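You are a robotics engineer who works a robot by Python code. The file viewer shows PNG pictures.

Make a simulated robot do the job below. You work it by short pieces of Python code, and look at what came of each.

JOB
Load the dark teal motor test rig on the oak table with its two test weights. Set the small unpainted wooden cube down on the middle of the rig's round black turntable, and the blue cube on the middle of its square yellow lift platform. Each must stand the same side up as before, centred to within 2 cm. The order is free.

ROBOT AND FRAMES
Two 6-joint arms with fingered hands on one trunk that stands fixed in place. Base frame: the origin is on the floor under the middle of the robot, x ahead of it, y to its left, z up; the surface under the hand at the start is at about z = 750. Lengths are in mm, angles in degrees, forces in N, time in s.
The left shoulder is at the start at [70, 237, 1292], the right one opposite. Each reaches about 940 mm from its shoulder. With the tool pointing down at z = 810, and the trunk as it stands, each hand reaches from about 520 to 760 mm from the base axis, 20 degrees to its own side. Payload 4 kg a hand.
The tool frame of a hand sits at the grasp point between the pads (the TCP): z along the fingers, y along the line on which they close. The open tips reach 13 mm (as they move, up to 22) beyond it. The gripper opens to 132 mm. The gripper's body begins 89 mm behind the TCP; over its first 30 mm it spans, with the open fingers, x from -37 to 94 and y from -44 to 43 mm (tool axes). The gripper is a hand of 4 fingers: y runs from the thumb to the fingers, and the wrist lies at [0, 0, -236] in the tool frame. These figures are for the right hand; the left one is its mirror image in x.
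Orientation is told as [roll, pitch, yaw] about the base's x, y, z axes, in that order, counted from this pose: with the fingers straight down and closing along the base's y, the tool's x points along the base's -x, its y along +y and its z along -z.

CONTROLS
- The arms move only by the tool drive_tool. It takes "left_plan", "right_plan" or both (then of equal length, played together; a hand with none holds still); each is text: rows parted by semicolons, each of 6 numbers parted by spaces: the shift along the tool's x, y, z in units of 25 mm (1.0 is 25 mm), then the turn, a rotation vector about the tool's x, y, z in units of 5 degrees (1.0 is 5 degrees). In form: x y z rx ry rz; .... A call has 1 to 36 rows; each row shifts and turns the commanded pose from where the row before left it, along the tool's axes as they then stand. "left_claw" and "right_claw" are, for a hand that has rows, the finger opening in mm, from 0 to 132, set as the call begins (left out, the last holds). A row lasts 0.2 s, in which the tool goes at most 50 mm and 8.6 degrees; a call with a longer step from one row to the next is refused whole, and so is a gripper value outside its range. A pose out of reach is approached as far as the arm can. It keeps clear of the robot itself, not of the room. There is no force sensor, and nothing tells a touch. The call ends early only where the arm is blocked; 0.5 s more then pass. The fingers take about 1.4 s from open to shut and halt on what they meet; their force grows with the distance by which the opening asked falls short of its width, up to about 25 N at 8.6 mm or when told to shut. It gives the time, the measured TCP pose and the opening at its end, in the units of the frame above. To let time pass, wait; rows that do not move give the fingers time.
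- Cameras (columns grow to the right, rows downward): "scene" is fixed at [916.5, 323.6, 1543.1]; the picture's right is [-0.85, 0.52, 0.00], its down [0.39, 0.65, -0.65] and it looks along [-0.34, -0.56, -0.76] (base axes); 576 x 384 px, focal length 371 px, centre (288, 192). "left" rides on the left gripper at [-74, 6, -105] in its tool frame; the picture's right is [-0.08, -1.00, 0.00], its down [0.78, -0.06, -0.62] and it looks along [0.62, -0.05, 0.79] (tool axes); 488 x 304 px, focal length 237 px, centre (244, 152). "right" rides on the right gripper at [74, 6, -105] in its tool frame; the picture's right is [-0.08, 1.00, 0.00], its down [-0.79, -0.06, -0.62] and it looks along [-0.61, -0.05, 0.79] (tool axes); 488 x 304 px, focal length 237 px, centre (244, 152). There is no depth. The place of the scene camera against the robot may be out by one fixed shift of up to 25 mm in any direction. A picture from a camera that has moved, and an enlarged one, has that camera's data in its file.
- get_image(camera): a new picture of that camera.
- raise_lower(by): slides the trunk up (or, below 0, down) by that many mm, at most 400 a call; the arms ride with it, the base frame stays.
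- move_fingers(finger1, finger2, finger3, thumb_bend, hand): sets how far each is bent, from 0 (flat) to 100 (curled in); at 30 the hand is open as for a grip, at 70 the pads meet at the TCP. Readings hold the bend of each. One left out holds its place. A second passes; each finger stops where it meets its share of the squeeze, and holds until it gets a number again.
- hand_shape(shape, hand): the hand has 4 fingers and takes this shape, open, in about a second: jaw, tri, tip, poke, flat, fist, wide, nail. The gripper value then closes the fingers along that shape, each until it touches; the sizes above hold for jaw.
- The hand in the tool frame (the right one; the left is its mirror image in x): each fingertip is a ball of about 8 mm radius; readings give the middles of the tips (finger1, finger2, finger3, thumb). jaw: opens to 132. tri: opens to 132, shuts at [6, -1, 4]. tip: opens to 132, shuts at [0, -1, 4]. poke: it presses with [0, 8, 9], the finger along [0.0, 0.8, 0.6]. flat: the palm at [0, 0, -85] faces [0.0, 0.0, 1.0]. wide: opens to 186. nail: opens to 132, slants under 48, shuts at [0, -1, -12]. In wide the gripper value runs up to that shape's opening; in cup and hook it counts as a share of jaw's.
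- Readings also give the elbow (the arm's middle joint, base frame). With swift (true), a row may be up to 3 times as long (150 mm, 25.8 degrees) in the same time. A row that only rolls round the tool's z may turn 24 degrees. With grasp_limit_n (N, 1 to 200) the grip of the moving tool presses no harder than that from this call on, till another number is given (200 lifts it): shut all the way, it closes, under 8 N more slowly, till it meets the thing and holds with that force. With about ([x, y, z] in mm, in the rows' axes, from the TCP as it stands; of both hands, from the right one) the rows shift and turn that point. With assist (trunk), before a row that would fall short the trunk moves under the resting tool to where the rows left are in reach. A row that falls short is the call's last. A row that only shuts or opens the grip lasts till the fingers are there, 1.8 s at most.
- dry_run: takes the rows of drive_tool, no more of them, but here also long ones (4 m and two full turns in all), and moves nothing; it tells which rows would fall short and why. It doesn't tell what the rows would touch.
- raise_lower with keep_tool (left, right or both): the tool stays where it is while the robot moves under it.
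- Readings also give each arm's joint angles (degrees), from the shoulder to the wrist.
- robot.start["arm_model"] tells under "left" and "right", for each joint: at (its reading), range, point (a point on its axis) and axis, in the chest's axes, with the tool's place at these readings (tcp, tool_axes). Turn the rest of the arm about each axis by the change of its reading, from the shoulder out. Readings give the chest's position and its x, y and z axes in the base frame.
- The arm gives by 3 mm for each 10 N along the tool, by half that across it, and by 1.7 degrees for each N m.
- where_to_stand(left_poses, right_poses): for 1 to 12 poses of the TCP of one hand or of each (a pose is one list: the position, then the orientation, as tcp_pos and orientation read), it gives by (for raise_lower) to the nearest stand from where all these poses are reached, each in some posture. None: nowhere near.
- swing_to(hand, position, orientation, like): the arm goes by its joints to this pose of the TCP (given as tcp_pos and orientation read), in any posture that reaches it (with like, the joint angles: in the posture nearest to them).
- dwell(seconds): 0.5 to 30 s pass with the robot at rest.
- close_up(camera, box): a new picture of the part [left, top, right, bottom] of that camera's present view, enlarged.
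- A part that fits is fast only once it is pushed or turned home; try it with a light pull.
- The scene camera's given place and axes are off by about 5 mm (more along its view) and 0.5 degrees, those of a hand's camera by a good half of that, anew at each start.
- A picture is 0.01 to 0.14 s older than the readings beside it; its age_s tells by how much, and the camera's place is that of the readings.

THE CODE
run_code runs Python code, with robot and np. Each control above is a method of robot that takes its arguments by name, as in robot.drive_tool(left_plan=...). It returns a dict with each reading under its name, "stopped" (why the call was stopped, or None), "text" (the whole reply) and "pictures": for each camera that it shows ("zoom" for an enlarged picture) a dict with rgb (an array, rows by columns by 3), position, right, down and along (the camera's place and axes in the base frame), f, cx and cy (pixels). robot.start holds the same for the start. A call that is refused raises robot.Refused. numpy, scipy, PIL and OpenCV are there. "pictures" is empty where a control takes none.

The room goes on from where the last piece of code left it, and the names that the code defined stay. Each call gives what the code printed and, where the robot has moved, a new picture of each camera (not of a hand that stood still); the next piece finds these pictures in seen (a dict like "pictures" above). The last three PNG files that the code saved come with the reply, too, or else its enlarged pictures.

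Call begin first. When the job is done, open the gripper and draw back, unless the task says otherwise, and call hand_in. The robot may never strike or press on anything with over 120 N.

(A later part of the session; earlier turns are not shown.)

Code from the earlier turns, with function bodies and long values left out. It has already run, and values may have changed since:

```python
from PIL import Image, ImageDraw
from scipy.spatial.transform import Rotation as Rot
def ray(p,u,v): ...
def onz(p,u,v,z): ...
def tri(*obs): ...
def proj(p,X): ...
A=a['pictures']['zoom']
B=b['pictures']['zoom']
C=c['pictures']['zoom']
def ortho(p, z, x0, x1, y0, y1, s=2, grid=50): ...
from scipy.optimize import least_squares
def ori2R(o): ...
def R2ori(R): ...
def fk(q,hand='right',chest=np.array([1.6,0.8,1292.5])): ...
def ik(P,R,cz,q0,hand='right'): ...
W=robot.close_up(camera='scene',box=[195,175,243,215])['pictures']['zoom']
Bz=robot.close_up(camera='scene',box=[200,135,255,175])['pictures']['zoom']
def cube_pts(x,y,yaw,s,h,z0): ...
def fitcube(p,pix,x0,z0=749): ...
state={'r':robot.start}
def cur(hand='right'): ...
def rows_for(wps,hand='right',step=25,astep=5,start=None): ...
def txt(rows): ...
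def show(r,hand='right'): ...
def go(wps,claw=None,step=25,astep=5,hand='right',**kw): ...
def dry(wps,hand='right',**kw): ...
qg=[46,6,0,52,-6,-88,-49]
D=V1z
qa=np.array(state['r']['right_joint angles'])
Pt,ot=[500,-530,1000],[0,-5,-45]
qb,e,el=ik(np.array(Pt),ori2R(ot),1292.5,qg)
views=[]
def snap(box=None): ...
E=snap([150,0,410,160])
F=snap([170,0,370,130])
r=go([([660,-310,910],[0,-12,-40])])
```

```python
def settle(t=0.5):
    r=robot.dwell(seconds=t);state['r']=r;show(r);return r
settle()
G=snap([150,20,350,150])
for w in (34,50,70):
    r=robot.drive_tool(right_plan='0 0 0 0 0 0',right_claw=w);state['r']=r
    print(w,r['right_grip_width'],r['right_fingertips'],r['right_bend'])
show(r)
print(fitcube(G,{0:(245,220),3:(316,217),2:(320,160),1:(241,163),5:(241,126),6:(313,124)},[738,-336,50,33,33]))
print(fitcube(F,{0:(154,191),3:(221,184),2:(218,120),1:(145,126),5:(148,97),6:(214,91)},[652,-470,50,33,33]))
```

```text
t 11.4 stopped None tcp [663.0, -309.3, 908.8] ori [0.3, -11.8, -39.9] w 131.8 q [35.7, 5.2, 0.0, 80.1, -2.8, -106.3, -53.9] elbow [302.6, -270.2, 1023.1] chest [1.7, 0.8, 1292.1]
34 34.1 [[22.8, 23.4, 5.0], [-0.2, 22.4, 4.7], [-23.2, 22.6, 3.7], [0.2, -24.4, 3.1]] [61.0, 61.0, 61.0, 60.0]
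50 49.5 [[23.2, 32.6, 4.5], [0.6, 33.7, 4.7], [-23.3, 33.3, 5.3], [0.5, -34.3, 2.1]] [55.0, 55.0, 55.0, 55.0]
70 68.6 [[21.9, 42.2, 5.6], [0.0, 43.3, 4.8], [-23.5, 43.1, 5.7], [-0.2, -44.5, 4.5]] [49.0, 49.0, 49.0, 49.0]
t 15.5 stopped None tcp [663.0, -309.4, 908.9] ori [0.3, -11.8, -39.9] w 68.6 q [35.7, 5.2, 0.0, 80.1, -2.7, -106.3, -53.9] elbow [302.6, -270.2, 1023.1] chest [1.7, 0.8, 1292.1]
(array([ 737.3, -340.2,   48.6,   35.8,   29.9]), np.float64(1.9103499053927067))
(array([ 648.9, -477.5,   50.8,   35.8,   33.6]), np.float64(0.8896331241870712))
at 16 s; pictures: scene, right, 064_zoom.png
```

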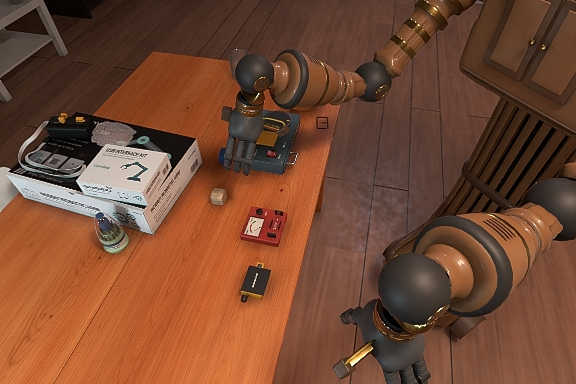

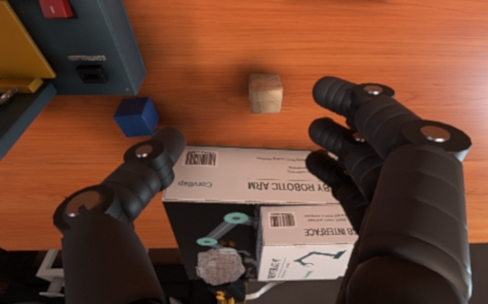

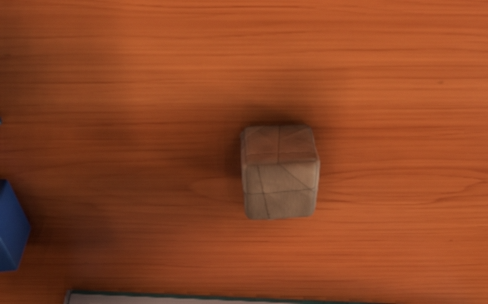

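```python
Gf=views[-1][1]
ims={'A':A,'Bz':Bz,'W':W,'B':B,'C':C,'D':D,'E':E,'F':F,'G':G,'Gf':Gf}
scene_ims={'A','Bz','W','B'}
obs={
 's1':{'A':(369,279),'C':(359,174),'D':(335,28)},
 's2':{'A':(221,254),'Bz':(432.5,201.5),'D':(325,171),'E':(436,37),'F':(225,35)},
 's3':{'A':(434,98),'C':(174,40),'D':(8,57)},
 's4':{'A':(301,79),'C':(119,132),'D':(69,189),'E':(72,69)},
 'p1':{'A':(287,154),'C':(219,180),'D':(182,169),'E':(241,25)},
 'p2':{'A':(361,164),'C':(252,142),'D':(168.5,98)},
 'p3':{'A':(341,215),'C':(299,175),'D':(253.5,92)},
 'p4':{'A':(264,205),'C':(267,210),'D':(257,163),'E':(349,14)},
 'tt':{'A':(353,113),'C':(185,120),'D':(96,130)},
 'b0':{'Bz':(228,120),'D':(284,230),'E':(351,152),'F':(154,191)},
 'b3':{'Bz':(202,195),'D':(319,226),'E':(401,145),'F':(221,184)},
 'b2':{'Bz':(313,205),'D':(317,199),'E':(406,98),'F':(218,120)},
 'b1':{'Bz':(337,128),'D':(280,204),'F':(145,126)},
 'b6':{'Bz':(324,284),'D':(312,179),'E':(389,81),'F':(214,91)},
 'b5':{'Bz':(349,210),'D':(278,183),'F':(148,97)},
 'w0':{'W':(238,123),'G':(245,220)},'w1':{'W':(350,133),'G':(241,163)},'w2':{'W':(320,222),'G':(320,160)},'w3':{'W':(204,208),'G':(316,217)},
 'w6':{'W':(334,297),'G':(313,124)},'w5':{'W':(367,212),'G':(241,126)},
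 'knot':{'B':(421,192),'C':(403,175)},
 'gear':{'A':(282,52),'C':(36,94)},
}
def crop_sheet(items,fn,half=16,zoom=4,ncol=9):
    n=len(items);sz=2*half*zoom
    sh=Image.new('RGB',(ncol*sz,((n+ncol-1)//ncol)*sz))
    for k,(lab,p,(u,v)) in enumerate(items):
        im=Image.fromarray(p['rgb']).transform((sz,sz),Image.EXTENT,(u-half,v-half,u+half,v+half),Image.BICUBIC)
        im=im.point(lambda x:int(255*(x/255)**0.7))
        d=ImageDraw.Draw(im);c=sz/2
        d.line([c-5,c,c+5,c],fill=(0,255,0));d.line([c,c-5,c,c+5],fill=(0,255,0));d.text((2,2),lab,fill=(255,255,255))
        sh.paste(im,((k%ncol)*sz,(k//ncol)*sz))
    sh.save(fn)
crop_sheet([(n+' '+k,ims[k],uv) for n,o in obs.items() for k,uv in o.items()],'sheet.png')
def corr(p,e):
    M=np.stack([p['right'],p['down'],p['along']],1)
    M2=M@Rot.from_rotvec(np.radians(e[3:6])).as_matrix()
    q=dict(p);q['position']=p['position']+M@e[:3];q['right'],q['down'],q['along']=M2.T
    return q
def ba():
    names=list(obs);X0=[tri(*[(ims[k],*uv) for k,uv in obs[n].items()])[0] for n in names]
    hk=[k for k in ims if k not in scene_ims]
    def f(v):
        es,eh=v[:6],v[6:12];en=v[12:12+6*len(hk)].reshape(-1,6);X=v[12+6*len(hk):].reshape(-1,3)
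        cams={k:corr(p,es) if k in scene_ims else corr(corr(p,eh),en[hk.index(k)]) for k,p in ims.items()}
        res=[es/np.array([14,14,14,.5,.5,.5]),eh/np.array([2.5,2.5,3,.3,.3,.3]),(en/np.array([.7,.7,.7,.2,.2,.2])).ravel()]
        for n,x in zip(names,X):
            for k,uv in obs[n].items(): res.append((proj(cams[k],x)-uv)/(2.5 if k in('W','Bz') or n[0]=='w' else 1.))
        return np.concatenate(res)
    r=least_squares(f,np.r_[np.zeros(12+6*len(hk)),np.ravel(X0)],loss='soft_l1')
    v=r.x;return v[:6],v[6:12],dict(zip(names,v[12+6*len(hk):].reshape(-1,3))),np.sqrt(np.mean(r.fun**2))
es,eh,PTS,rms=ba()
with np.printoptions(precision=2): print(es,eh,rms)
for n,x in PTS.items(): print(n,x)
```

```text
[ 0.79 -0.71 -1.47  0.31  0.07  0.27] [-0.2  -1.04 -1.01  0.1  -0.02 -0.  ] 0.49971899274786596
s1 [ 532.3 -338.9  794.2]
s2 [ 615.  -419.5  797.1]
s3 [ 374.2 -495.8  797.3]
s4 [ 456.4 -578.4  796.4]
p1 [ 518.6 -491.2  802.6]
p2 [ 474.5 -447.1  803.1]
p3 [ 518.6 -404.   802.6]
p4 [ 562.9 -446.8  801.9]
tt [ 446.5 -506.6  802. ]
b0 [ 647.9 -498.8  785.3]
b3 [ 669.9 -470.7  786.4]
b2 [ 642.9 -449.6  785.2]
b1 [ 620.5 -476.6  785.4]
b6 [ 643.1 -449.7  751.4]
b5 [ 621.1 -476.6  750.9]
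w0 [ 734.4 -362.2  782.8]
w1 [ 708.8 -341.2  783.2]
w2 [ 731.  -313.1  786. ]
w3 [ 756.4 -334.9  786. ]
w6 [ 731.8 -312.8  754. ]
w5 [ 709.2 -339.6  750.7]
knot [ 566.2 -281.3  751.3]
gear [ 426.9 -672.3  756.1]
at 16 s; pictures: sheet.png
```

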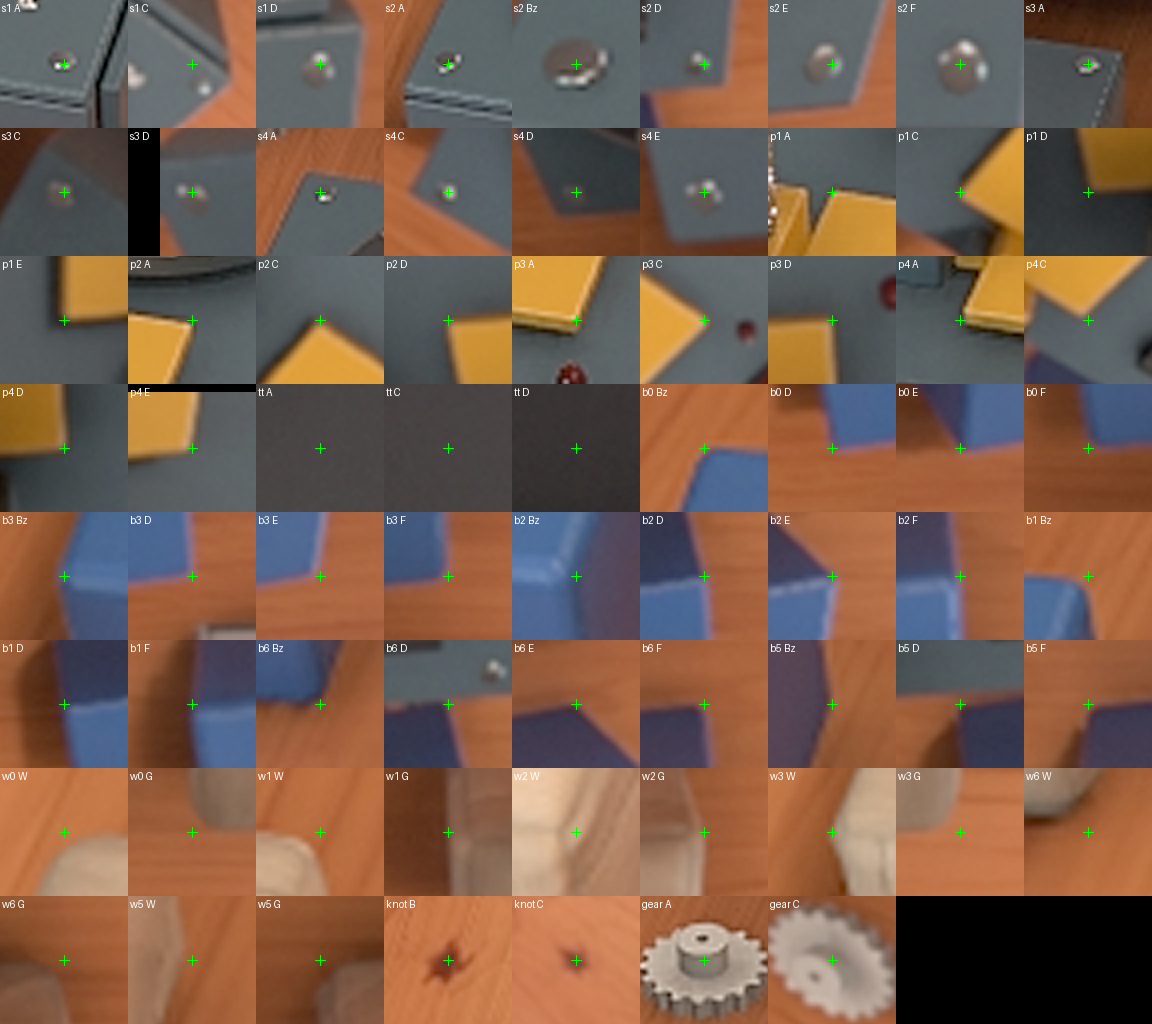

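```python
def apply_rows(pose,rows):
    P,R=pose
    for r_ in rows:
        P=P+R@(np.array(r_[:3])*25);R=R@Rot.from_rotvec(np.radians(np.array(r_[3:])*5)).as_matrix()
    return P,R
pose=(np.array([500.,-530,1000]),ori2R([0,-5,-45]))
pose=apply_rows(pose,rows_for([([610,-440,960],[0,-10,-40])],start=(np.array([500.4,-530.7,1000.7]),ori2R([.1,-5.3,-45.2]))))
print(pose[0],R2ori(pose[1]))
pose=apply_rows(pose,rows_for([([660,-310,910],[0,-12,-40])],start=(np.array([608.8,-441.0,960.1]),ori2R([-.4,-9.7,-39.9]))))
print(pose[0],R2ori(pose[1]))
state['cmd']=pose
def go(wps,claw=None,step=25,astep=5,**kw):
    rows=rows_for(wps,'right',step,astep,start=state['cmd'])
    args={'right_plan':txt(rows)}
    if claw is not None: args['right_claw']=claw
    r=robot.drive_tool(**args,**kw);state['r']=r;show(r)
    state['cmd']=apply_rows(state['cmd'],rows) if r['stopped'] is None else cur()
    return r
def dry(wps,**kw):
    print(robot.dry_run(right_plan=txt(rows_for(wps,'right',start=state['cmd'],**kw)))['text'])
ow=[0,-12,-40.5]
dry([([722,-329,840],ow),([731.8,-337.2,775],ow)])
```

```text
[ 609.1 -438.8  959. ] [ -0.1  -9.7 -39.8]
[ 660.1 -307.5  909.6] [  0.3 -12.  -39.9]
every row is in reach
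right fingertips at the last pose, as now bent (base frame): [[743.0, -291.0, 765.0], [760.0, -305.0, 770.0], [778.0, -320.0, 775.0], [704.0, -371.0, 771.0]]
at 16 s; pictures: scene
```

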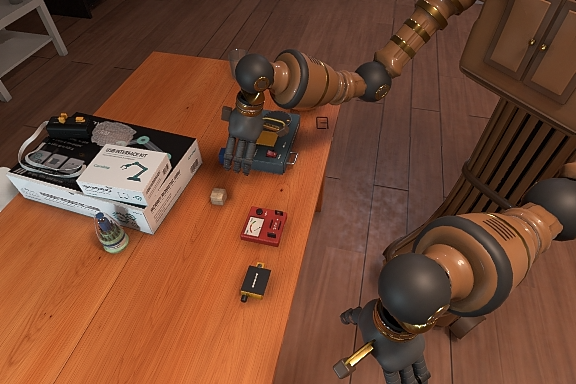

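```python
r=go([([722,-329,830],ow)],step=20)
settle()
H=snap([150,0,350,130])
robot.close_up(camera='scene',box=[180,150,270,220])
print(fitcube(corr(H,eh),{0:(245,220),3:(316,217),2:(320,160),1:(241,163)},[738,-336,50,33,33])) if False else None
Hc=corr(H,eh)
for n in ('w0','w1','w2','w3','w5','w6'): print(n,proj(Hc,PTS[n]))
```

```text
t 17.2 stopped None tcp [718.6, -328.7, 829.5] ori [0.0, -11.8, -40.4] w 68.9 q [43.9, 6.0, 0.0, 52.0, -2.7, -86.5, -53.5] elbow [338.4, -274.3, 1054.5] chest [1.9, 0.8, 1292.1]
t 17.7 stopped None tcp [718.4, -328.5, 829.5] ori [0.0, -11.9, -40.4] w 68.9 q [43.8, 6.0, 0.0, 52.2, -2.7, -86.5, -53.5] elbow [341.0, -276.2, 1054.7] chest [1.8, 0.8, 1292.1]
w0 [192.3 297.9]
w1 [175.6 215.5]
w2 [301.6 208.4]
w3 [299.  295.3]
w5 [184.5 152.6]
w6 [294.2 149.2]
at 18 s; pictures: scene, right, 074_zoom.png, 075_zoom.png
```

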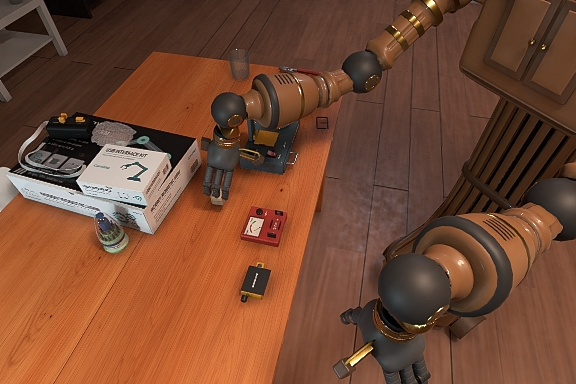

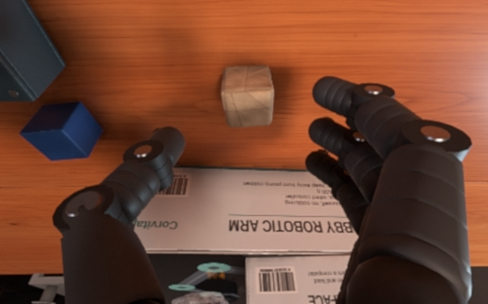

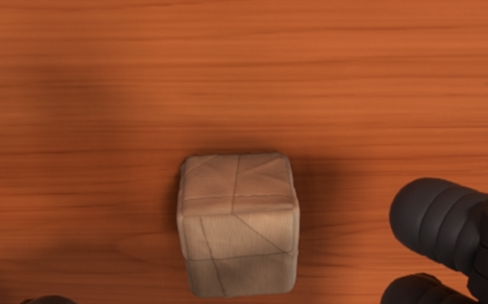

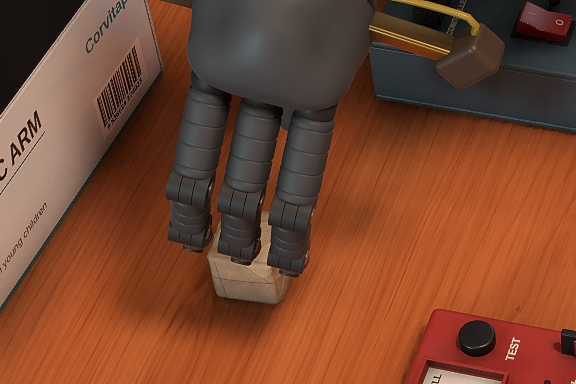

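```python
def gom(wps,**kw):
    state['cmd']=cur();return go(wps,**kw)
r=gom([([729,-335,795],ow)],step=12)
r=gom([([731.9,-337.3,775],ow)],step=8)
settle()
H2=snap([150,60,350,190])
robot.close_up(camera='scene',box=[185,170,255,220])
P,R=cur()
print('cube in tool',R.T@(np.array([732.6,-337.9,768.5])-P))
```

```text
t 18.9 stopped None tcp [730.8, -336.9, 796.1] ori [0.0, -11.9, -40.4] w 68.9 q [47.9, 6.0, 0.0, 38.9, -3.0, -77.4, -53.4] elbow [358.9, -274.4, 1077.7] chest [1.7, 0.8, 1292.1]
t 19.9 stopped None tcp [731.9, -336.8, 771.3] ori [0.0, -12.1, -40.7] w 68.9 q [50.1, 5.7, 0.0, 30.8, -3.8, -71.2, -52.5] elbow [365.6, -274.2, 1087.3] chest [1.8, 0.8, 1292.1]
t 20.4 stopped None tcp [731.7, -336.8, 771.3] ori [0.0, -12.1, -40.7] w 68.9 q [50.0, 5.7, 0.0, 30.9, -3.7, -71.3, -52.5] elbow [362.6, -271.7, 1084.7] chest [1.7, 0.8, 1292.1]
cube in tool [-0.8 -0.2  3. ]
at 20 s; pictures: scene, right, 081_zoom.png, 082_zoom.png
```

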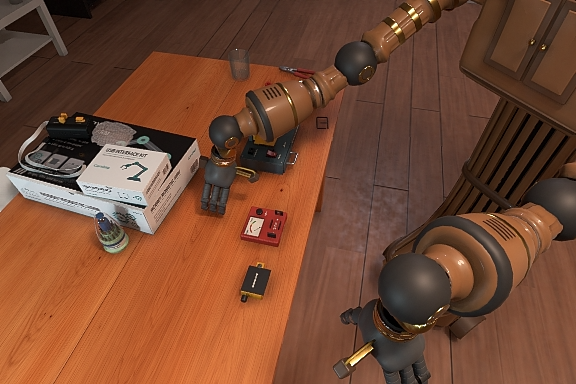

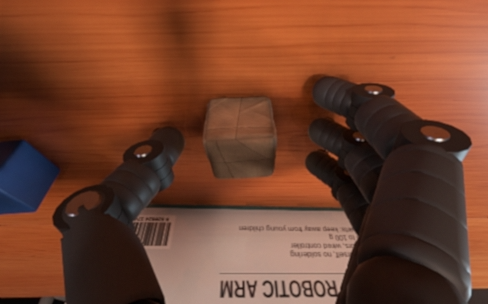

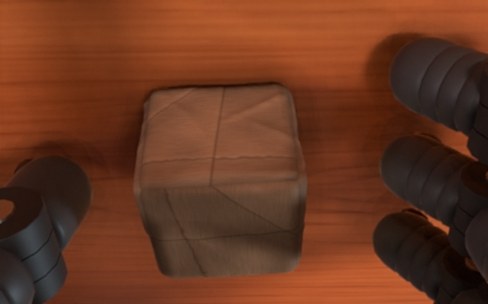

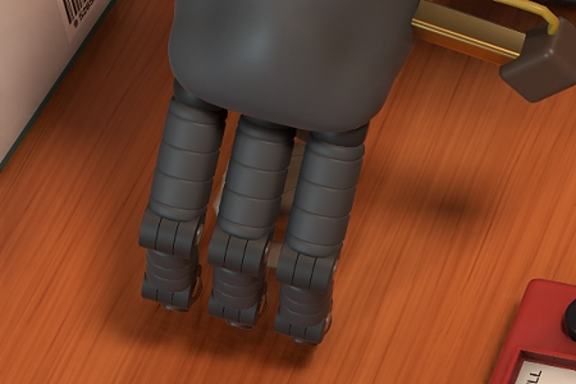

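```python
P,R=cur()
r=gom([(P+[0,0,4],R)],step=8)
r=robot.drive_tool(right_plan='0 0 0 0 0 0',right_claw=0,grasp_limit_n=10);state['r']=r;show(r)
r=settle();print(r['right_fingertips'],r['right_bend'])
H3=snap([150,60,350,190])
wood_grasp=cur()
```

```text
t 21.1 stopped None tcp [733.3, -335.6, 776.5] ori [0.0, -12.1, -40.7] w 68.9 q [49.9, 5.8, 0.0, 32.0, -3.7, -72.2, -52.6] elbow [363.9, -271.8, 1087.3] chest [1.6, 0.8, 1292.1]
t 23.2 stopped None tcp [733.4, -335.4, 776.6] ori [0.0, -12.1, -40.7] w 29.8 q [49.9, 5.8, 0.0, 32.0, -3.7, -72.2, -52.6] elbow [363.9, -271.8, 1087.3] chest [1.7, 0.9, 1292.1]
t 23.7 stopped None tcp [733.3, -335.5, 776.4] ori [0.0, -12.1, -40.7] w 29.6 q [49.9, 5.8, 0.0, 32.0, -3.7, -72.2, -52.6] elbow [363.9, -271.8, 1087.3] chest [1.7, 0.9, 1292.1]
[[23.1, 19.3, 4.8], [0.3, 23.9, 4.7], [-23.2, 19.7, 5.5], [-0.6, -26.3, 3.0]] [63.0, 60.0, 63.0, 60.0]
at 24 s; pictures: scene, right, 088_zoom.png
```

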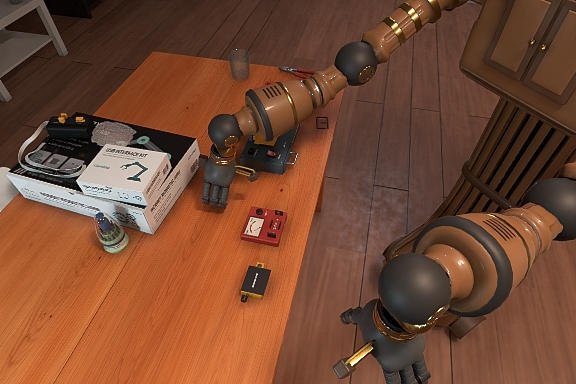

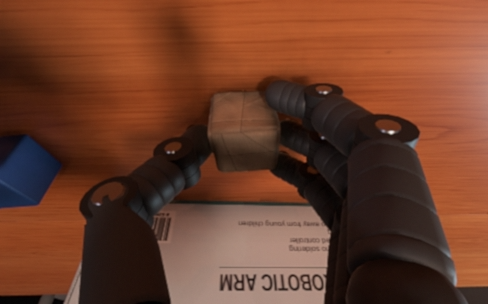

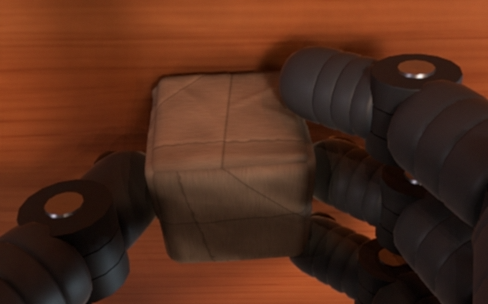

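```python
P,R=cur()
r=gom([(P+[0,0,30],R)],step=10)
r=gom([([725,-340,900],R)],step=20)
print(r['right_fingertips'])
H4=snap([150,60,350,190])
state['cmd']=cur()
Rw=wood_grasp[1]
path=[([620,-390,915],Rw),([490,-440,905],Rw),([440,-480,890],Rw)]
dry(path)
for p_,_ in path+[([446,-506,828],0),([555,-415,910],0)]: print(ik(np.array(p_),Rw,1292.1,qg))
```

```text
t 24.8 stopped None tcp [733.7, -335.9, 806.5] ori [0.0, -12.1, -40.7] w 29.1 q [48.0, 6.0, 0.0, 40.7, -3.2, -79.0, -53.1] elbow [353.7, -275.6, 1077.6] chest [1.7, 0.8, 1292.1]
t 26.3 stopped None tcp [724.0, -340.8, 900.2] ori [0.0, -12.1, -40.7] w 22.5 q [46.5, 7.4, 0.0, 59.0, -2.0, -95.8, -54.6] elbow [351.4, -284.0, 1069.5] chest [1.5, 0.9, 1292.1]
[[24.1, 14.8, 4.7], [-0.5, 17.4, 3.7], [-23.5, 13.6, 3.2], [-0.5, -16.4, 1.3]]
every row is in reach
right fingertips at the last pose, as now bent (base frame): [[432.0, -456.0, 882.0], [451.0, -468.0, 887.0], [467.0, -485.0, 892.0], [431.0, -492.0, 889.0]]
(array([  29.6,   17.8,    0. ,   88.4,    9.3, -108.7,  -53.1]), np.float64(2.8463159857060533e-13), array([ 267.3, -345.3, 1011.3]))
(array([   6.6,   40.8,    0. ,  111.4,   34.3, -105.3,  -37.7]), np.float64(8.868419619837229e-12), array([ 133.4, -470.1, 1026.5]))
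(array([ -9. ,  61. ,   0. , 115. ,  49.2, -87.9, -27.7]), np.float64(4.2680787357113916e-13), array([  74.9, -549.4, 1116.1]))
(array([ -8.8,  53. ,   0. , 105.4,  42.5, -83.4, -36.5]), np.float64(3.6085354491439893e-12), array([  69.2, -522.2, 1074.6]))
(array([  19. ,   27. ,    0. ,  101. ,   20. , -110.1,  -47.5]), np.float64(3.6817799671730765e-13), array([ 204.9, -398.5, 1000.6]))
at 27 s; pictures: scene, right, 093_zoom.png
```

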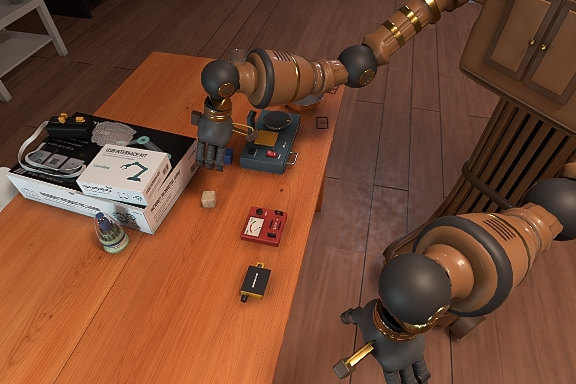

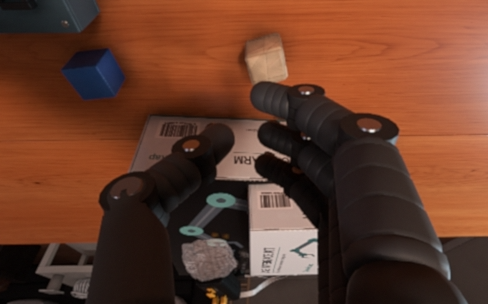

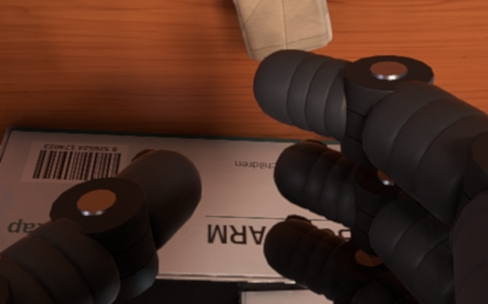

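```python
r=robot.drive_tool(right_plan='0 0 0 0 0 0',right_claw=90);state['r']=r;show(r)
settle()
W2=robot.close_up(camera='scene',box=[185,178,233,218])['pictures']['zoom']
H5=snap([215,20,315,100])
def up(p,box,s,g=0.8):
    im=Image.fromarray(p['rgb']).crop(box);im=im.resize((int(im.width*s),int(im.height*s)),Image.LANCZOS)
    return im.point(lambda x:int(255*(x/255)**g))
def row(ims_,fn):
    sh=Image.new('RGB',(sum(i.width for i in ims_),max(i.height for i in ims_)));x=0
    for i in ims_: sh.paste(i,(x,0));x+=i.width
    sh.save(fn)
row([up(W,(170,90,400,320),2.4),up(W2,(170,90,400,320),2.4)],'cmp1.png')
row([up(H2,(110,60,330,290),2.4,.6),up(H5,(110,30,360,280),2.2)],'cmp2.png')
```

```text
t 28.3 stopped None tcp [724.6, -341.0, 901.7] ori [0.0, -12.1, -40.7] w 88.0 q [46.6, 7.3, 0.0, 58.8, -2.1, -95.7, -54.6] elbow [349.0, -282.8, 1072.7] chest [1.7, 0.8, 1292.1]
t 28.9 stopped None tcp [724.6, -341.0, 901.7] ori [0.0, -12.1, -40.7] w 88.1 q [46.6, 7.3, 0.0, 58.8, -2.1, -95.7, -54.6] elbow [349.0, -282.8, 1072.7] chest [1.7, 0.8, 1292.1]
at 29 s; pictures: scene, right, cmp1.png, cmp2.png
```

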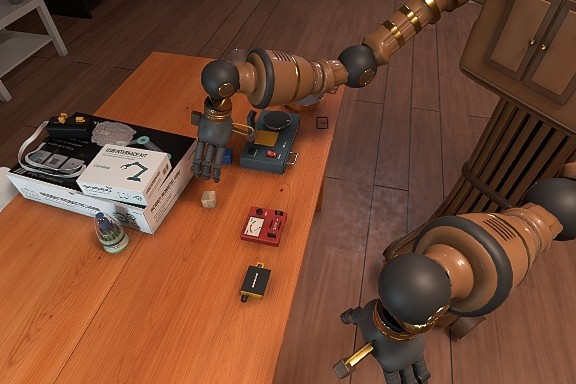

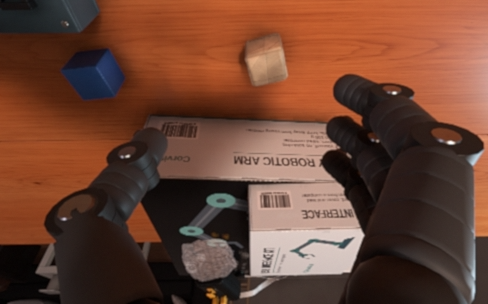

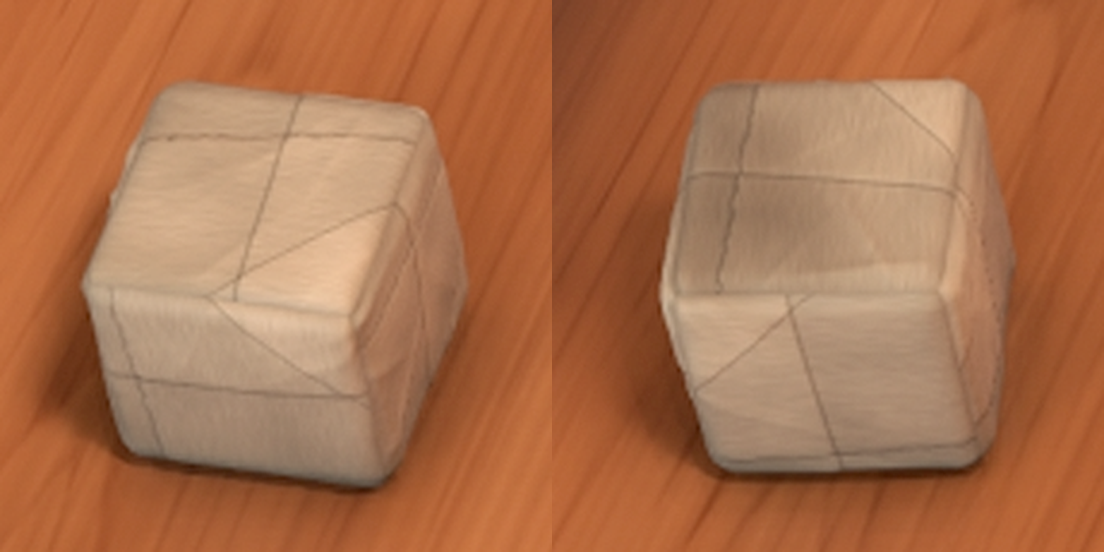

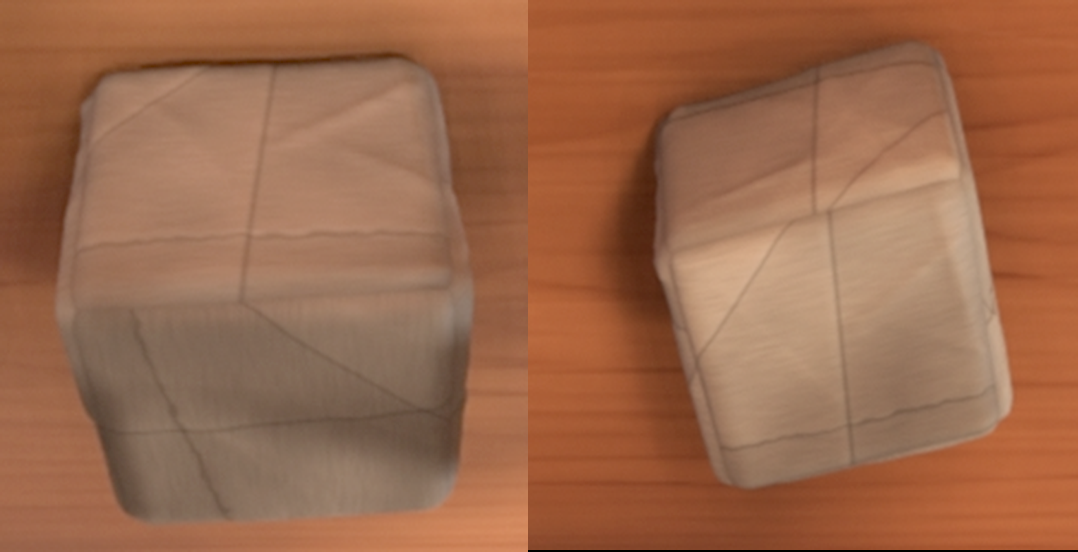

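```python
W2c=corr(W2,es);H5c=corr(H5,eh)
def fit2(obs_,x0,z0=751,s=34.5):
    def f(v):
        P=cube_pts(v[0],v[1],v[2],s,s,z0);return np.concatenate([(proj(p,P[i])-np.array(uv))/p['f']*np.linalg.norm(P[i]-p['position']) for p,pix in obs_ for i,uv in pix.items()])
    r=least_squares(f,x0);return r.x,np.abs(r.fun).max()
w2=lambda u,v:(170+(u-552)/2.4,90+v/2.4)
h5=lambda u,v:(110+(u-528)/2.2,30+v/2.2)
o1=(W2c,{0:w2(700,80),1:w2(975,78),2:w2(950,293),3:w2(665,297),7:w2(712,475),6:w2(990,472)})
o2=(H5c,{0:h5(725,495),3:h5(1017,425),2:h5(972,172),1:h5(660,252),5:h5(660,112),6:h5(940,35)})
print(fit2([o1],[760,-350,60]),fit2([o2],[760,-350,60]),fit2([o1,o2],[760,-350,60]))
for sh in ('tri','tip'):
    r=robot.hand_shape(shape=sh,hand='right');print(sh,r['right_grip_width'],r['right_fingertips'],r['right_bend'])
    r=robot.drive_tool(right_plan='0 0 0 0 0 0',right_claw=36);state['r']=r
    r=robot.dwell(seconds=0.5)
    print(sh,r['right_grip_width'],r['right_fingertips'],r['right_bend'])
    globals()['im_'+sh]=robot.get_image(camera='right')['pictures']['right']
    globals()['sc_'+sh]=robot.close_up(camera='scene',box=[160,100,280,215])['pictures']['zoom']
row([up(im_tri,(0,0,488,304),1.2,.6),up(im_tip,(0,0,488,304),1.2,.6)],'sh1.png')
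row([up(sc_tri,(0,0,576,384),1,.7),up(sc_tip,(0,0,576,384),1,.7)],'sh2.png')
```

```text
(array([ 758.5, -342.7,   59.5]), np.float64(1.3257899198463965)) (array([ 758.1, -341.8,   60.1]), np.float64(2.440030925093215)) (array([ 758.3, -342.1,   59.6]), np.float64(2.970621341343453))
tri 130.9 [[23.1, 73.1, 5.5], [-0.6, 73.4, 6.0], [-23.0, 99.0, -8.8], [-0.2, -73.6, 4.1]] [30.0, 30.0, 5.0, 31.0]
tri 36.8 [[23.4, 26.2, 5.2], [0.5, 24.9, 5.3], [-22.9, 101.3, -10.8], [0.2, -28.2, 4.2]] [59.0, 60.0, 2.0, 59.0]
tip 130.5 [[23.2, 97.9, -8.8], [-0.2, 70.9, 5.3], [-22.9, 101.3, -10.8], [0.1, -72.2, 5.4]] [6.0, 32.0, 2.0, 31.0]
tip 36.7 [[23.0, 100.8, -10.0], [1.1, 26.3, 4.9], [-23.5, 102.9, -12.1], [0.5, -28.2, 3.6]] [2.0, 59.0, 1.0, 59.0]
at 37 s; pictures: scene, right, sh1.png, sh2.png
```

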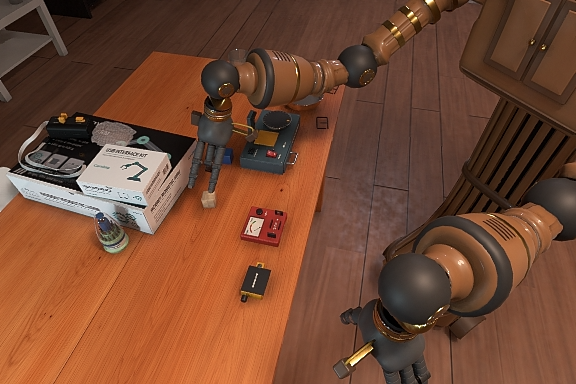

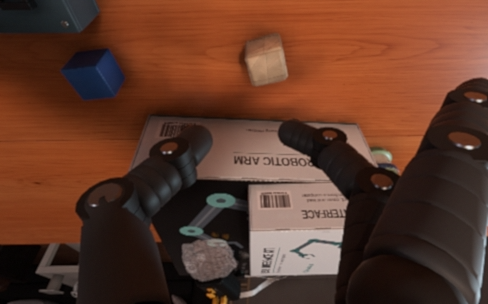

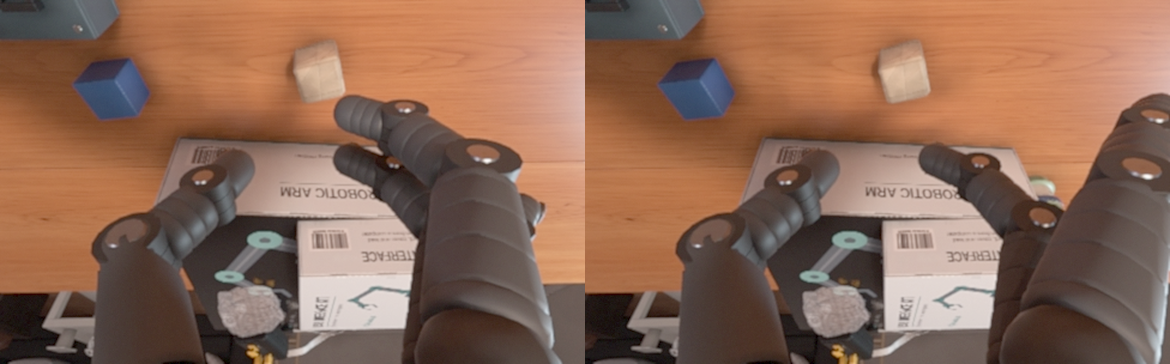

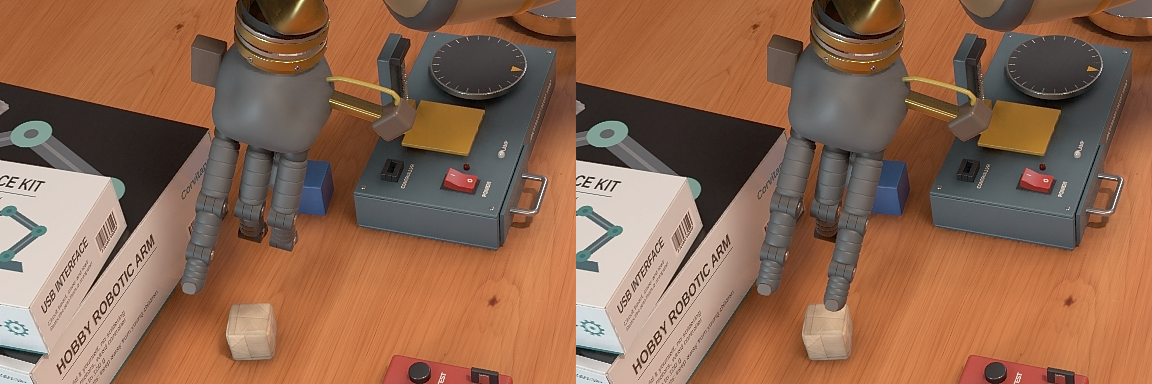

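```python
def leanR(u_az,wrist_az,lean):
    # tool y along azimuth u_az; wrist leans by 'lean' toward azimuth wrist_az
    R=ori2R([0,0,u_az-90]);w=np.radians(wrist_az)
    ax=np.array([-np.sin(w),np.cos(w),0])
    return Rot.from_rotvec(ax*np.radians(lean)).as_matrix()@R
print(R2ori(leanR(60,150,12)))
for cz in (1292,1242,1192,1142):
    print('cz',cz)
    for lab,P,R,q7 in [('pick',[758,-342,775],leanR(59.6,149.6,10),-60),('pick flip',[758,-342,775],leanR(239.6,149.6,10),120),
                    ('pick up',[740,-342,840],leanR(59.6,149.6,10),-60),
                    ('put',[690,-350,775],leanR(235,325,10),120),('put up',[690,-350,840],leanR(235,325,10),120),('put flip',[690,-360,775],leanR(55,325,10),-60),('put flip up',[690,-360,840],leanR(55,325,10),-60),
                    ('s2',[690,-360,777],leanR(55,145,45),-60),('s2b',[740,-330,777],leanR(235,145,45),120),('s2 up',[700,-350,880],leanR(55,145,45),-60)]:
        q,e,el=ik(np.array(P),R,cz,[46,6,0,52,-6,-88,q7]);print('  ',lab,q,round(e,1),el)
```

```text
[  0. -12. -30.]
cz 1292
   pick [ 61.2   6.9   0.   10.2  -0.9 -61.3 -65. ] 11.0 [ 398.  -278.8 1148.1]
   pick flip [ 61.2   6.9   0.   10.2  -0.9 -61.3 115. ] 10.9 [ 398.  -278.8 1148.1]
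   pick up [ 50.2   7.8   0.   42.1   0.8 -83.4 -65.2] 0.0 [ 364.  -284.2 1088.8]
   put [ 61.2  11.    0.   10.2   9.6 -79.1 112.7] 17.5 [ 394.6 -304.  1150.1]
   put up [ 63.4  11.4   0.   16.1   9.2 -89.1 113.5] 0.0 [ 399.3 -306.8 1162.8]
   put flip [ 61.1  11.8   0.   10.2   9.8 -79.  -68.1] 19.2 [ 393.7 -308.8 1150.4]
   put flip up [ 66.3  12.2   0.   10.2   8.8 -86.2 -67.9] 1.0 [ 404.6 -311.3 1180.1]
   s2 [ 17.8   3.4   0.   74.5 -25.2 -56.2 -47.6] 0.0 [ 210.6 -257.   961.3]
   s2b [ 27.2  -0.2   0.   60.7 -30.8 -52.9 136.1] 0.0 [ 262.8 -234.8  987.7]
   s2 up [ 21.    2.6   0.   87.3 -22.8 -70.8 -54.9] 0.0 [ 229.  -252.1  969.4]
cz 1242
   pick [ 58.3   7.2   0.   24.2  -0.4 -73.6 -65.4] 0.0 [ 390.2 -280.7 1082. ]
   pick flip [ 58.2   7.2   0.   24.3  -0.4 -73.7 114.7] 0.0 [ 390.  -280.7 1081.6]
   pick up [ 50.5   8.2   0.   49.8   1.1 -91.5 -65.4] 0.0 [ 364.8 -286.7 1040.7]
   put [ 65.1  11.3   0.   10.2   8.9 -84.6 112.9] 3.1 [ 403.3 -305.9 1122.8]
   put up [  58.5   12.1    0.    33.9   10.6 -102.   115.6] 0.0 [ 386.6 -310.7 1086. ]
   put flip [ 65.1  12.1   0.   10.2   9.1 -84.5 -67.9] 4.8 [ 402.3 -310.8 1123. ]
   put flip up [  59.4   12.9    0.    32.1   10.7 -101.2  -65.4] 0.0 [ 387.9 -315.5 1091.3]
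   s2 [ 18.    3.8   0.   82.6 -22.9 -63.7 -51.6] 0.0 [ 211.6 -259.3  911.9]
   s2b [ 26.7  -0.2   0.   69.9 -28.  -60.4 131. ] 0.0 [ 260.1 -234.7  936.1]
   s2 up [ 23.4   2.8   0.   92.5 -21.7 -77.8 -58. ] 0.0 [ 242.1 -253.4  926.2]
cz 1192
   pick [ 55.5   7.6   0.   37.9   0.2 -84.6 -65.5] 0.0 [ 381.8 -283.2 1017. ]
   pick flip [ 55.5   7.6   0.   38.    0.2 -84.6 114.5] 0.0 [ 381.7 -283.2 1016.8]
   pick up [ 52.3   8.5   0.   54.8   1.1 -98.3 -65.7] 0.0 [ 370.9 -288.6 1000.3]
   put [ 58.9  11.9   0.   30.6  10.3 -99.2 115.1] 0.0 [ 387.9 -309.7 1038.2]
   put up [  59.1   12.5    0.    41.2   11.1 -109.8  116.7] 0.0 [ 387.4 -313.4 1039.2]
   put flip [ 60.   12.7   0.   28.5  10.4 -98.2 -65.9] 0.0 [ 389.6 -314.4 1044.4]
   put flip up [  59.7   13.3    0.    39.8   11.2 -109.2  -64.3] 0.0 [ 388.1 -318.5 1043.3]
   s2 [ 19.4   4.1   0.   89.1 -21.2 -71.  -54.9] 0.0 [ 219.3 -261.6  865.4]
   s2b [ 27.5  -0.2   0.   77.  -26.3 -67.5 127. ] 0.0 [ 264.5 -234.6  888.8]
   s2 up [ 26.7   3.    0.   96.4 -21.1 -84.5 -60.8] 0.0 [ 260.  -254.6  886.6]
cz 1142
   pick [ 56.1   7.9   0.   45.    0.3 -92.3 -65.8] 0.0 [ 383.5 -285.1  970.6]
   pick flip [ 56.1   7.9   0.   45.1   0.3 -92.4 114.2] 0.0 [ 383.4 -285.1  970.4]
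   pick up [  55.2    8.7    0.    57.9    1.  -104.3  -66. ] 0.0 [ 380.1 -289.9  966. ]
   put [  58.7   12.4    0.    39.4   11.  -107.7  116.4] 0.0 [ 386.6 -312.7  987. ]
   put up [  62.3   12.7    0.    43.1   10.9 -115.   117. ] 3.6 [ 395.3 -314.8 1007.4]
   put flip [  59.3   13.2    0.    38.    11.1 -107.   -64.5] 0.0 [ 387.4 -317.7  991.3]
   put flip up [  62.3   13.6    0.    43.    11.2 -115.   -63.7] 1.6 [ 394.2 -320.2 1008.2]
   s2 [ 21.7   4.5   0.   94.3 -20.1 -78.1 -57.9] 0.0 [ 232.6 -263.8  821.9]
   s2b [ 29.4  -0.2   0.   82.5 -25.1 -74.2 123.6] 0.0 [ 274.5 -234.5  845.4]
   s2 up [ 30.8   3.2   0.   99.2 -20.8 -90.9 -63.5] 0.0 [ 281.6 -255.6  851.1]
at 37 s; pictures: none, as the robot has not moved
```

```python
r=robot.drive_tool(right_plan='0 0 0 0 0 0',right_claw=64);state['r']=r
P0=np.array([690,-325,900.])
wps=[(P0,leanR(49.3,149.6,10))]+[(P0,leanR(a,149.6,10)) for a in (-10,-65,-120.4)]
state['cmd']=cur();dry(wps,astep=8)
r=gom(wps,astep=8)
r=robot.raise_lower(by=-100,keep_tool='right');state['r']=r;show(r);print(r['left_tcp_pos'])
```

```text
every row is in reach
right fingertips at the last pose, as now bent (base frame): [[657.0, -422.0, 914.0], [671.0, -359.0, 895.0], [617.0, -401.0, 908.0], [711.0, -289.0, 896.0]]
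t 42.6 stopped None tcp [690.4, -325.7, 898.5] ori [0.1, 9.9, 149.4] w 63.3 q [40.6, 7.6, 0.0, 69.7, 1.4, -101.7, 116.4] elbow [323.8, -285.5, 1041.6] chest [1.6, 0.7, 1292.1]
t 44.8 stopped None tcp [690.7, -324.8, 900.4] ori [0.1, 9.9, 149.6] w 63.3 q [47.3, 8.1, 0.0, 75.5, 1.4, -114.1, 115.5] elbow [351.8, -287.7, 973.6] chest [0.5, 0.2, 1191.5]
[699.6, 237.5, 831.2]
at 45 s; pictures: scene, right, left
```

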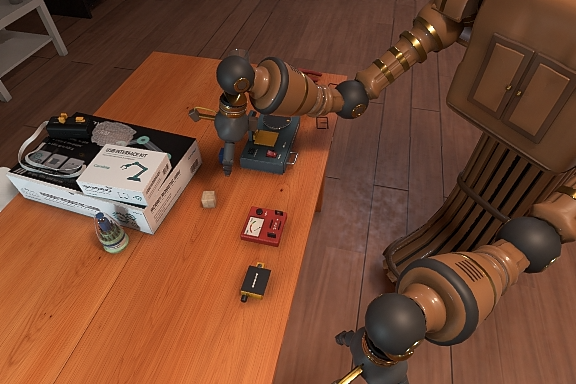

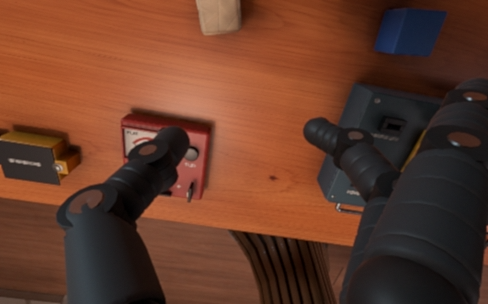

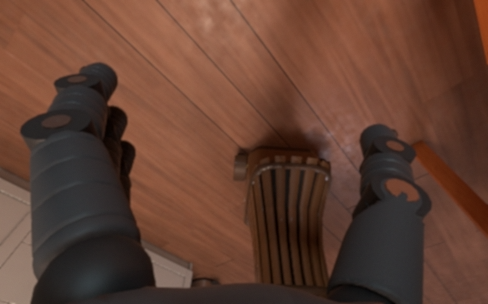

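```python
Rp=leanR(-120.4,149.6,10)
r=gom([([735,-330,860],Rp),([751,-338,820],Rp)],step=15)
settle()
I1=snap([170,30,330,140])
def overlay(p,P8,fn,g=.65,s=2):
    im=up(p,(0,0,p['rgb'].shape[1],p['rgb'].shape[0]),s,g);d=ImageDraw.Draw(im)
    uv=[tuple(proj(p,x)*s) for x in P8]
    for i,j in [(0,1),(1,2),(2,3),(3,0),(4,5),(5,6),(6,7),(7,4),(0,4),(1,5),(2,6),(3,7)]: d.line([uv[i],uv[j]],fill=(0,255,0))
    for i,x in enumerate(uv): d.text(x,str(i),fill=(255,255,0))
    im.save(fn)
overlay(corr(I1,eh),cube_pts(758.3,-342.1,59.6,34.5,34.5,751),'ov.png')
```

```text
t 46.9 stopped None tcp [750.9, -337.8, 818.3] ori [0.2, 9.8, 149.6] w 63.3 q [54.2, 7.5, 0.0, 47.9, 0.2, -93.4, 114.6] elbow [376.2, -283.8, 1010.6] chest [0.5, 0.3, 1191.5]
t 47.4 stopped None tcp [750.7, -337.7, 818.3] ori [0.1, 9.9, 149.6] w 63.3 q [54.1, 7.5, 0.0, 48.0, 0.2, -93.4, 114.6] elbow [377.9, -285.9, 1010.0] chest [0.5, 0.2, 1191.5]
at 47 s; pictures: scene, right, ov.png
```

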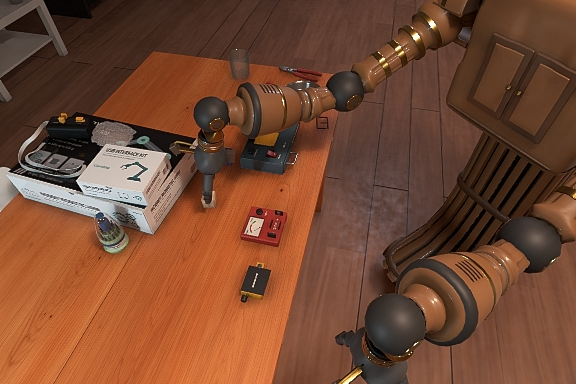

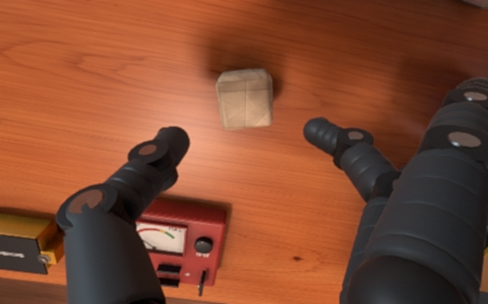

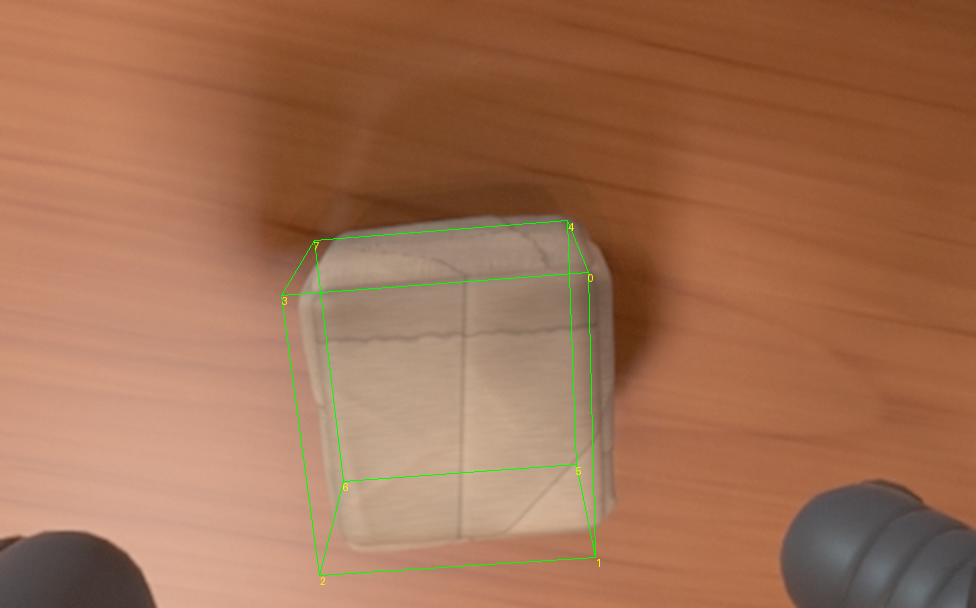

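```python
def goto(Pt,Rt,step=10,tol=1.2,n=2):
    Pt=np.array(Pt,float)
    r=gom([(Pt,Rt)],step=step)
    for i in range(n):
        if np.linalg.norm(cur()[0]-Pt)>tol and r['stopped'] is None: r=gom([(Pt,Rt)],step=step)
    return r
r=gom([([757,-342.5,790],Rp)],step=10)
r=goto([758.2,-343.3,776.5],Rp,step=7)
r=robot.drive_tool(right_plan='0 0 0 0 0 0',right_claw=0,grasp_limit_n=7);state['r']=r;show(r)
r=settle(1);print(r['right_fingertips'],r['right_bend'])
J0=snap([170,70,330,180]);g1=cur()
P,R=cur()
r=gom([(P+[0,0,8],R)],step=4);print(r['right_fingertips'])
J1=snap([170,70,330,180])
r=settle(3);print(r['right_fingertips'])
J2=snap([170,70,330,180])
row([up(j,(0,0,j['rgb'].shape[1],j['rgb'].shape[0]),1,.7) for j in (J0,J1,J2)],'hold.png')
```

```text
t 48.5 stopped None tcp [756.1, -344.1, 791.0] ori [-0.3, 10.2, 149.6] w 63.3 q [55.0, 7.9, 0.0, 41.6, 0.6, -87.3, 114.3] elbow [378.8, -284.7, 1014.6] chest [0.5, 0.3, 1191.5]
t 49.5 stopped None tcp [759.4, -342.9, 776.9] ori [0.2, 10.1, 149.8] w 63.3 q [56.1, 7.3, 0.0, 37.2, -0.3, -84.3, 114.6] elbow [383.4, -283.2, 1018.5] chest [0.5, 0.3, 1191.5]
t 50.6 stopped None tcp [756.9, -342.4, 777.3] ori [0.2, 10.1, 149.7] w 63.3 q [55.4, 7.4, 0.0, 38.6, -0.3, -85.0, 114.6] elbow [376.8, -282.0, 1016.9] chest [0.4, 0.2, 1191.5]
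t 51.1 stopped None tcp [759.6, -342.8, 774.7] ori [-0.3, 9.7, 149.5] w 63.3 q [56.5, 7.6, 0.0, 36.3, 0.5, -84.1, 114.4] elbow [385.2, -286.1, 1023.4] chest [0.6, 0.1, 1191.5]
t 53.2 stopped None tcp [759.4, -343.0, 774.8] ori [-0.3, 9.7, 149.5] w 30.8 q [56.5, 7.6, 0.0, 36.4, 0.5, -84.1, 114.4] elbow [382.9, -284.3, 1021.9] chest [0.5, 0.3, 1191.5]
t 54.2 stopped None tcp [759.5, -343.0, 774.8] ori [-0.3, 9.7, 149.5] w 30.8 q [56.5, 7.6, 0.0, 36.4, 0.5, -84.1, 114.4] elbow [382.9, -284.3, 1021.9] chest [0.5, 0.2, 1191.5]
[[23.4, 79.2, 3.4], [0.4, 23.4, 5.1], [-22.5, 78.8, 3.8], [-0.4, -25.2, 4.0]] [26.0, 61.0, 27.0, 61.0]
t 55.1 stopped None tcp [758.5, -342.9, 782.3] ori [-0.3, 9.7, 149.5] w 30.8 q [56.2, 7.7, 0.0, 38.2, 0.5, -85.6, 114.3] elbow [383.6, -286.8, 1020.4] chest [0.5, 0.2, 1191.5]
[[23.4, 79.2, 3.4], [0.4, 23.4, 5.1], [-22.7, 77.0, 4.3], [-0.4, -25.2, 4.0]]
t 58.1 stopped None tcp [758.7, -343.1, 782.6] ori [-0.3, 9.7, 149.5] w 30.8 q [56.3, 7.7, 0.0, 38.1, 0.5, -85.6, 114.3] elbow [383.6, -286.8, 1020.4] chest [0.5, 0.2, 1191.5]
[[23.4, 79.2, 3.4], [0.4, 23.4, 5.1], [-22.7, 77.0, 4.3], [-0.4, -25.2, 4.0]]
at 58 s; pictures: scene, right, hold.png
```

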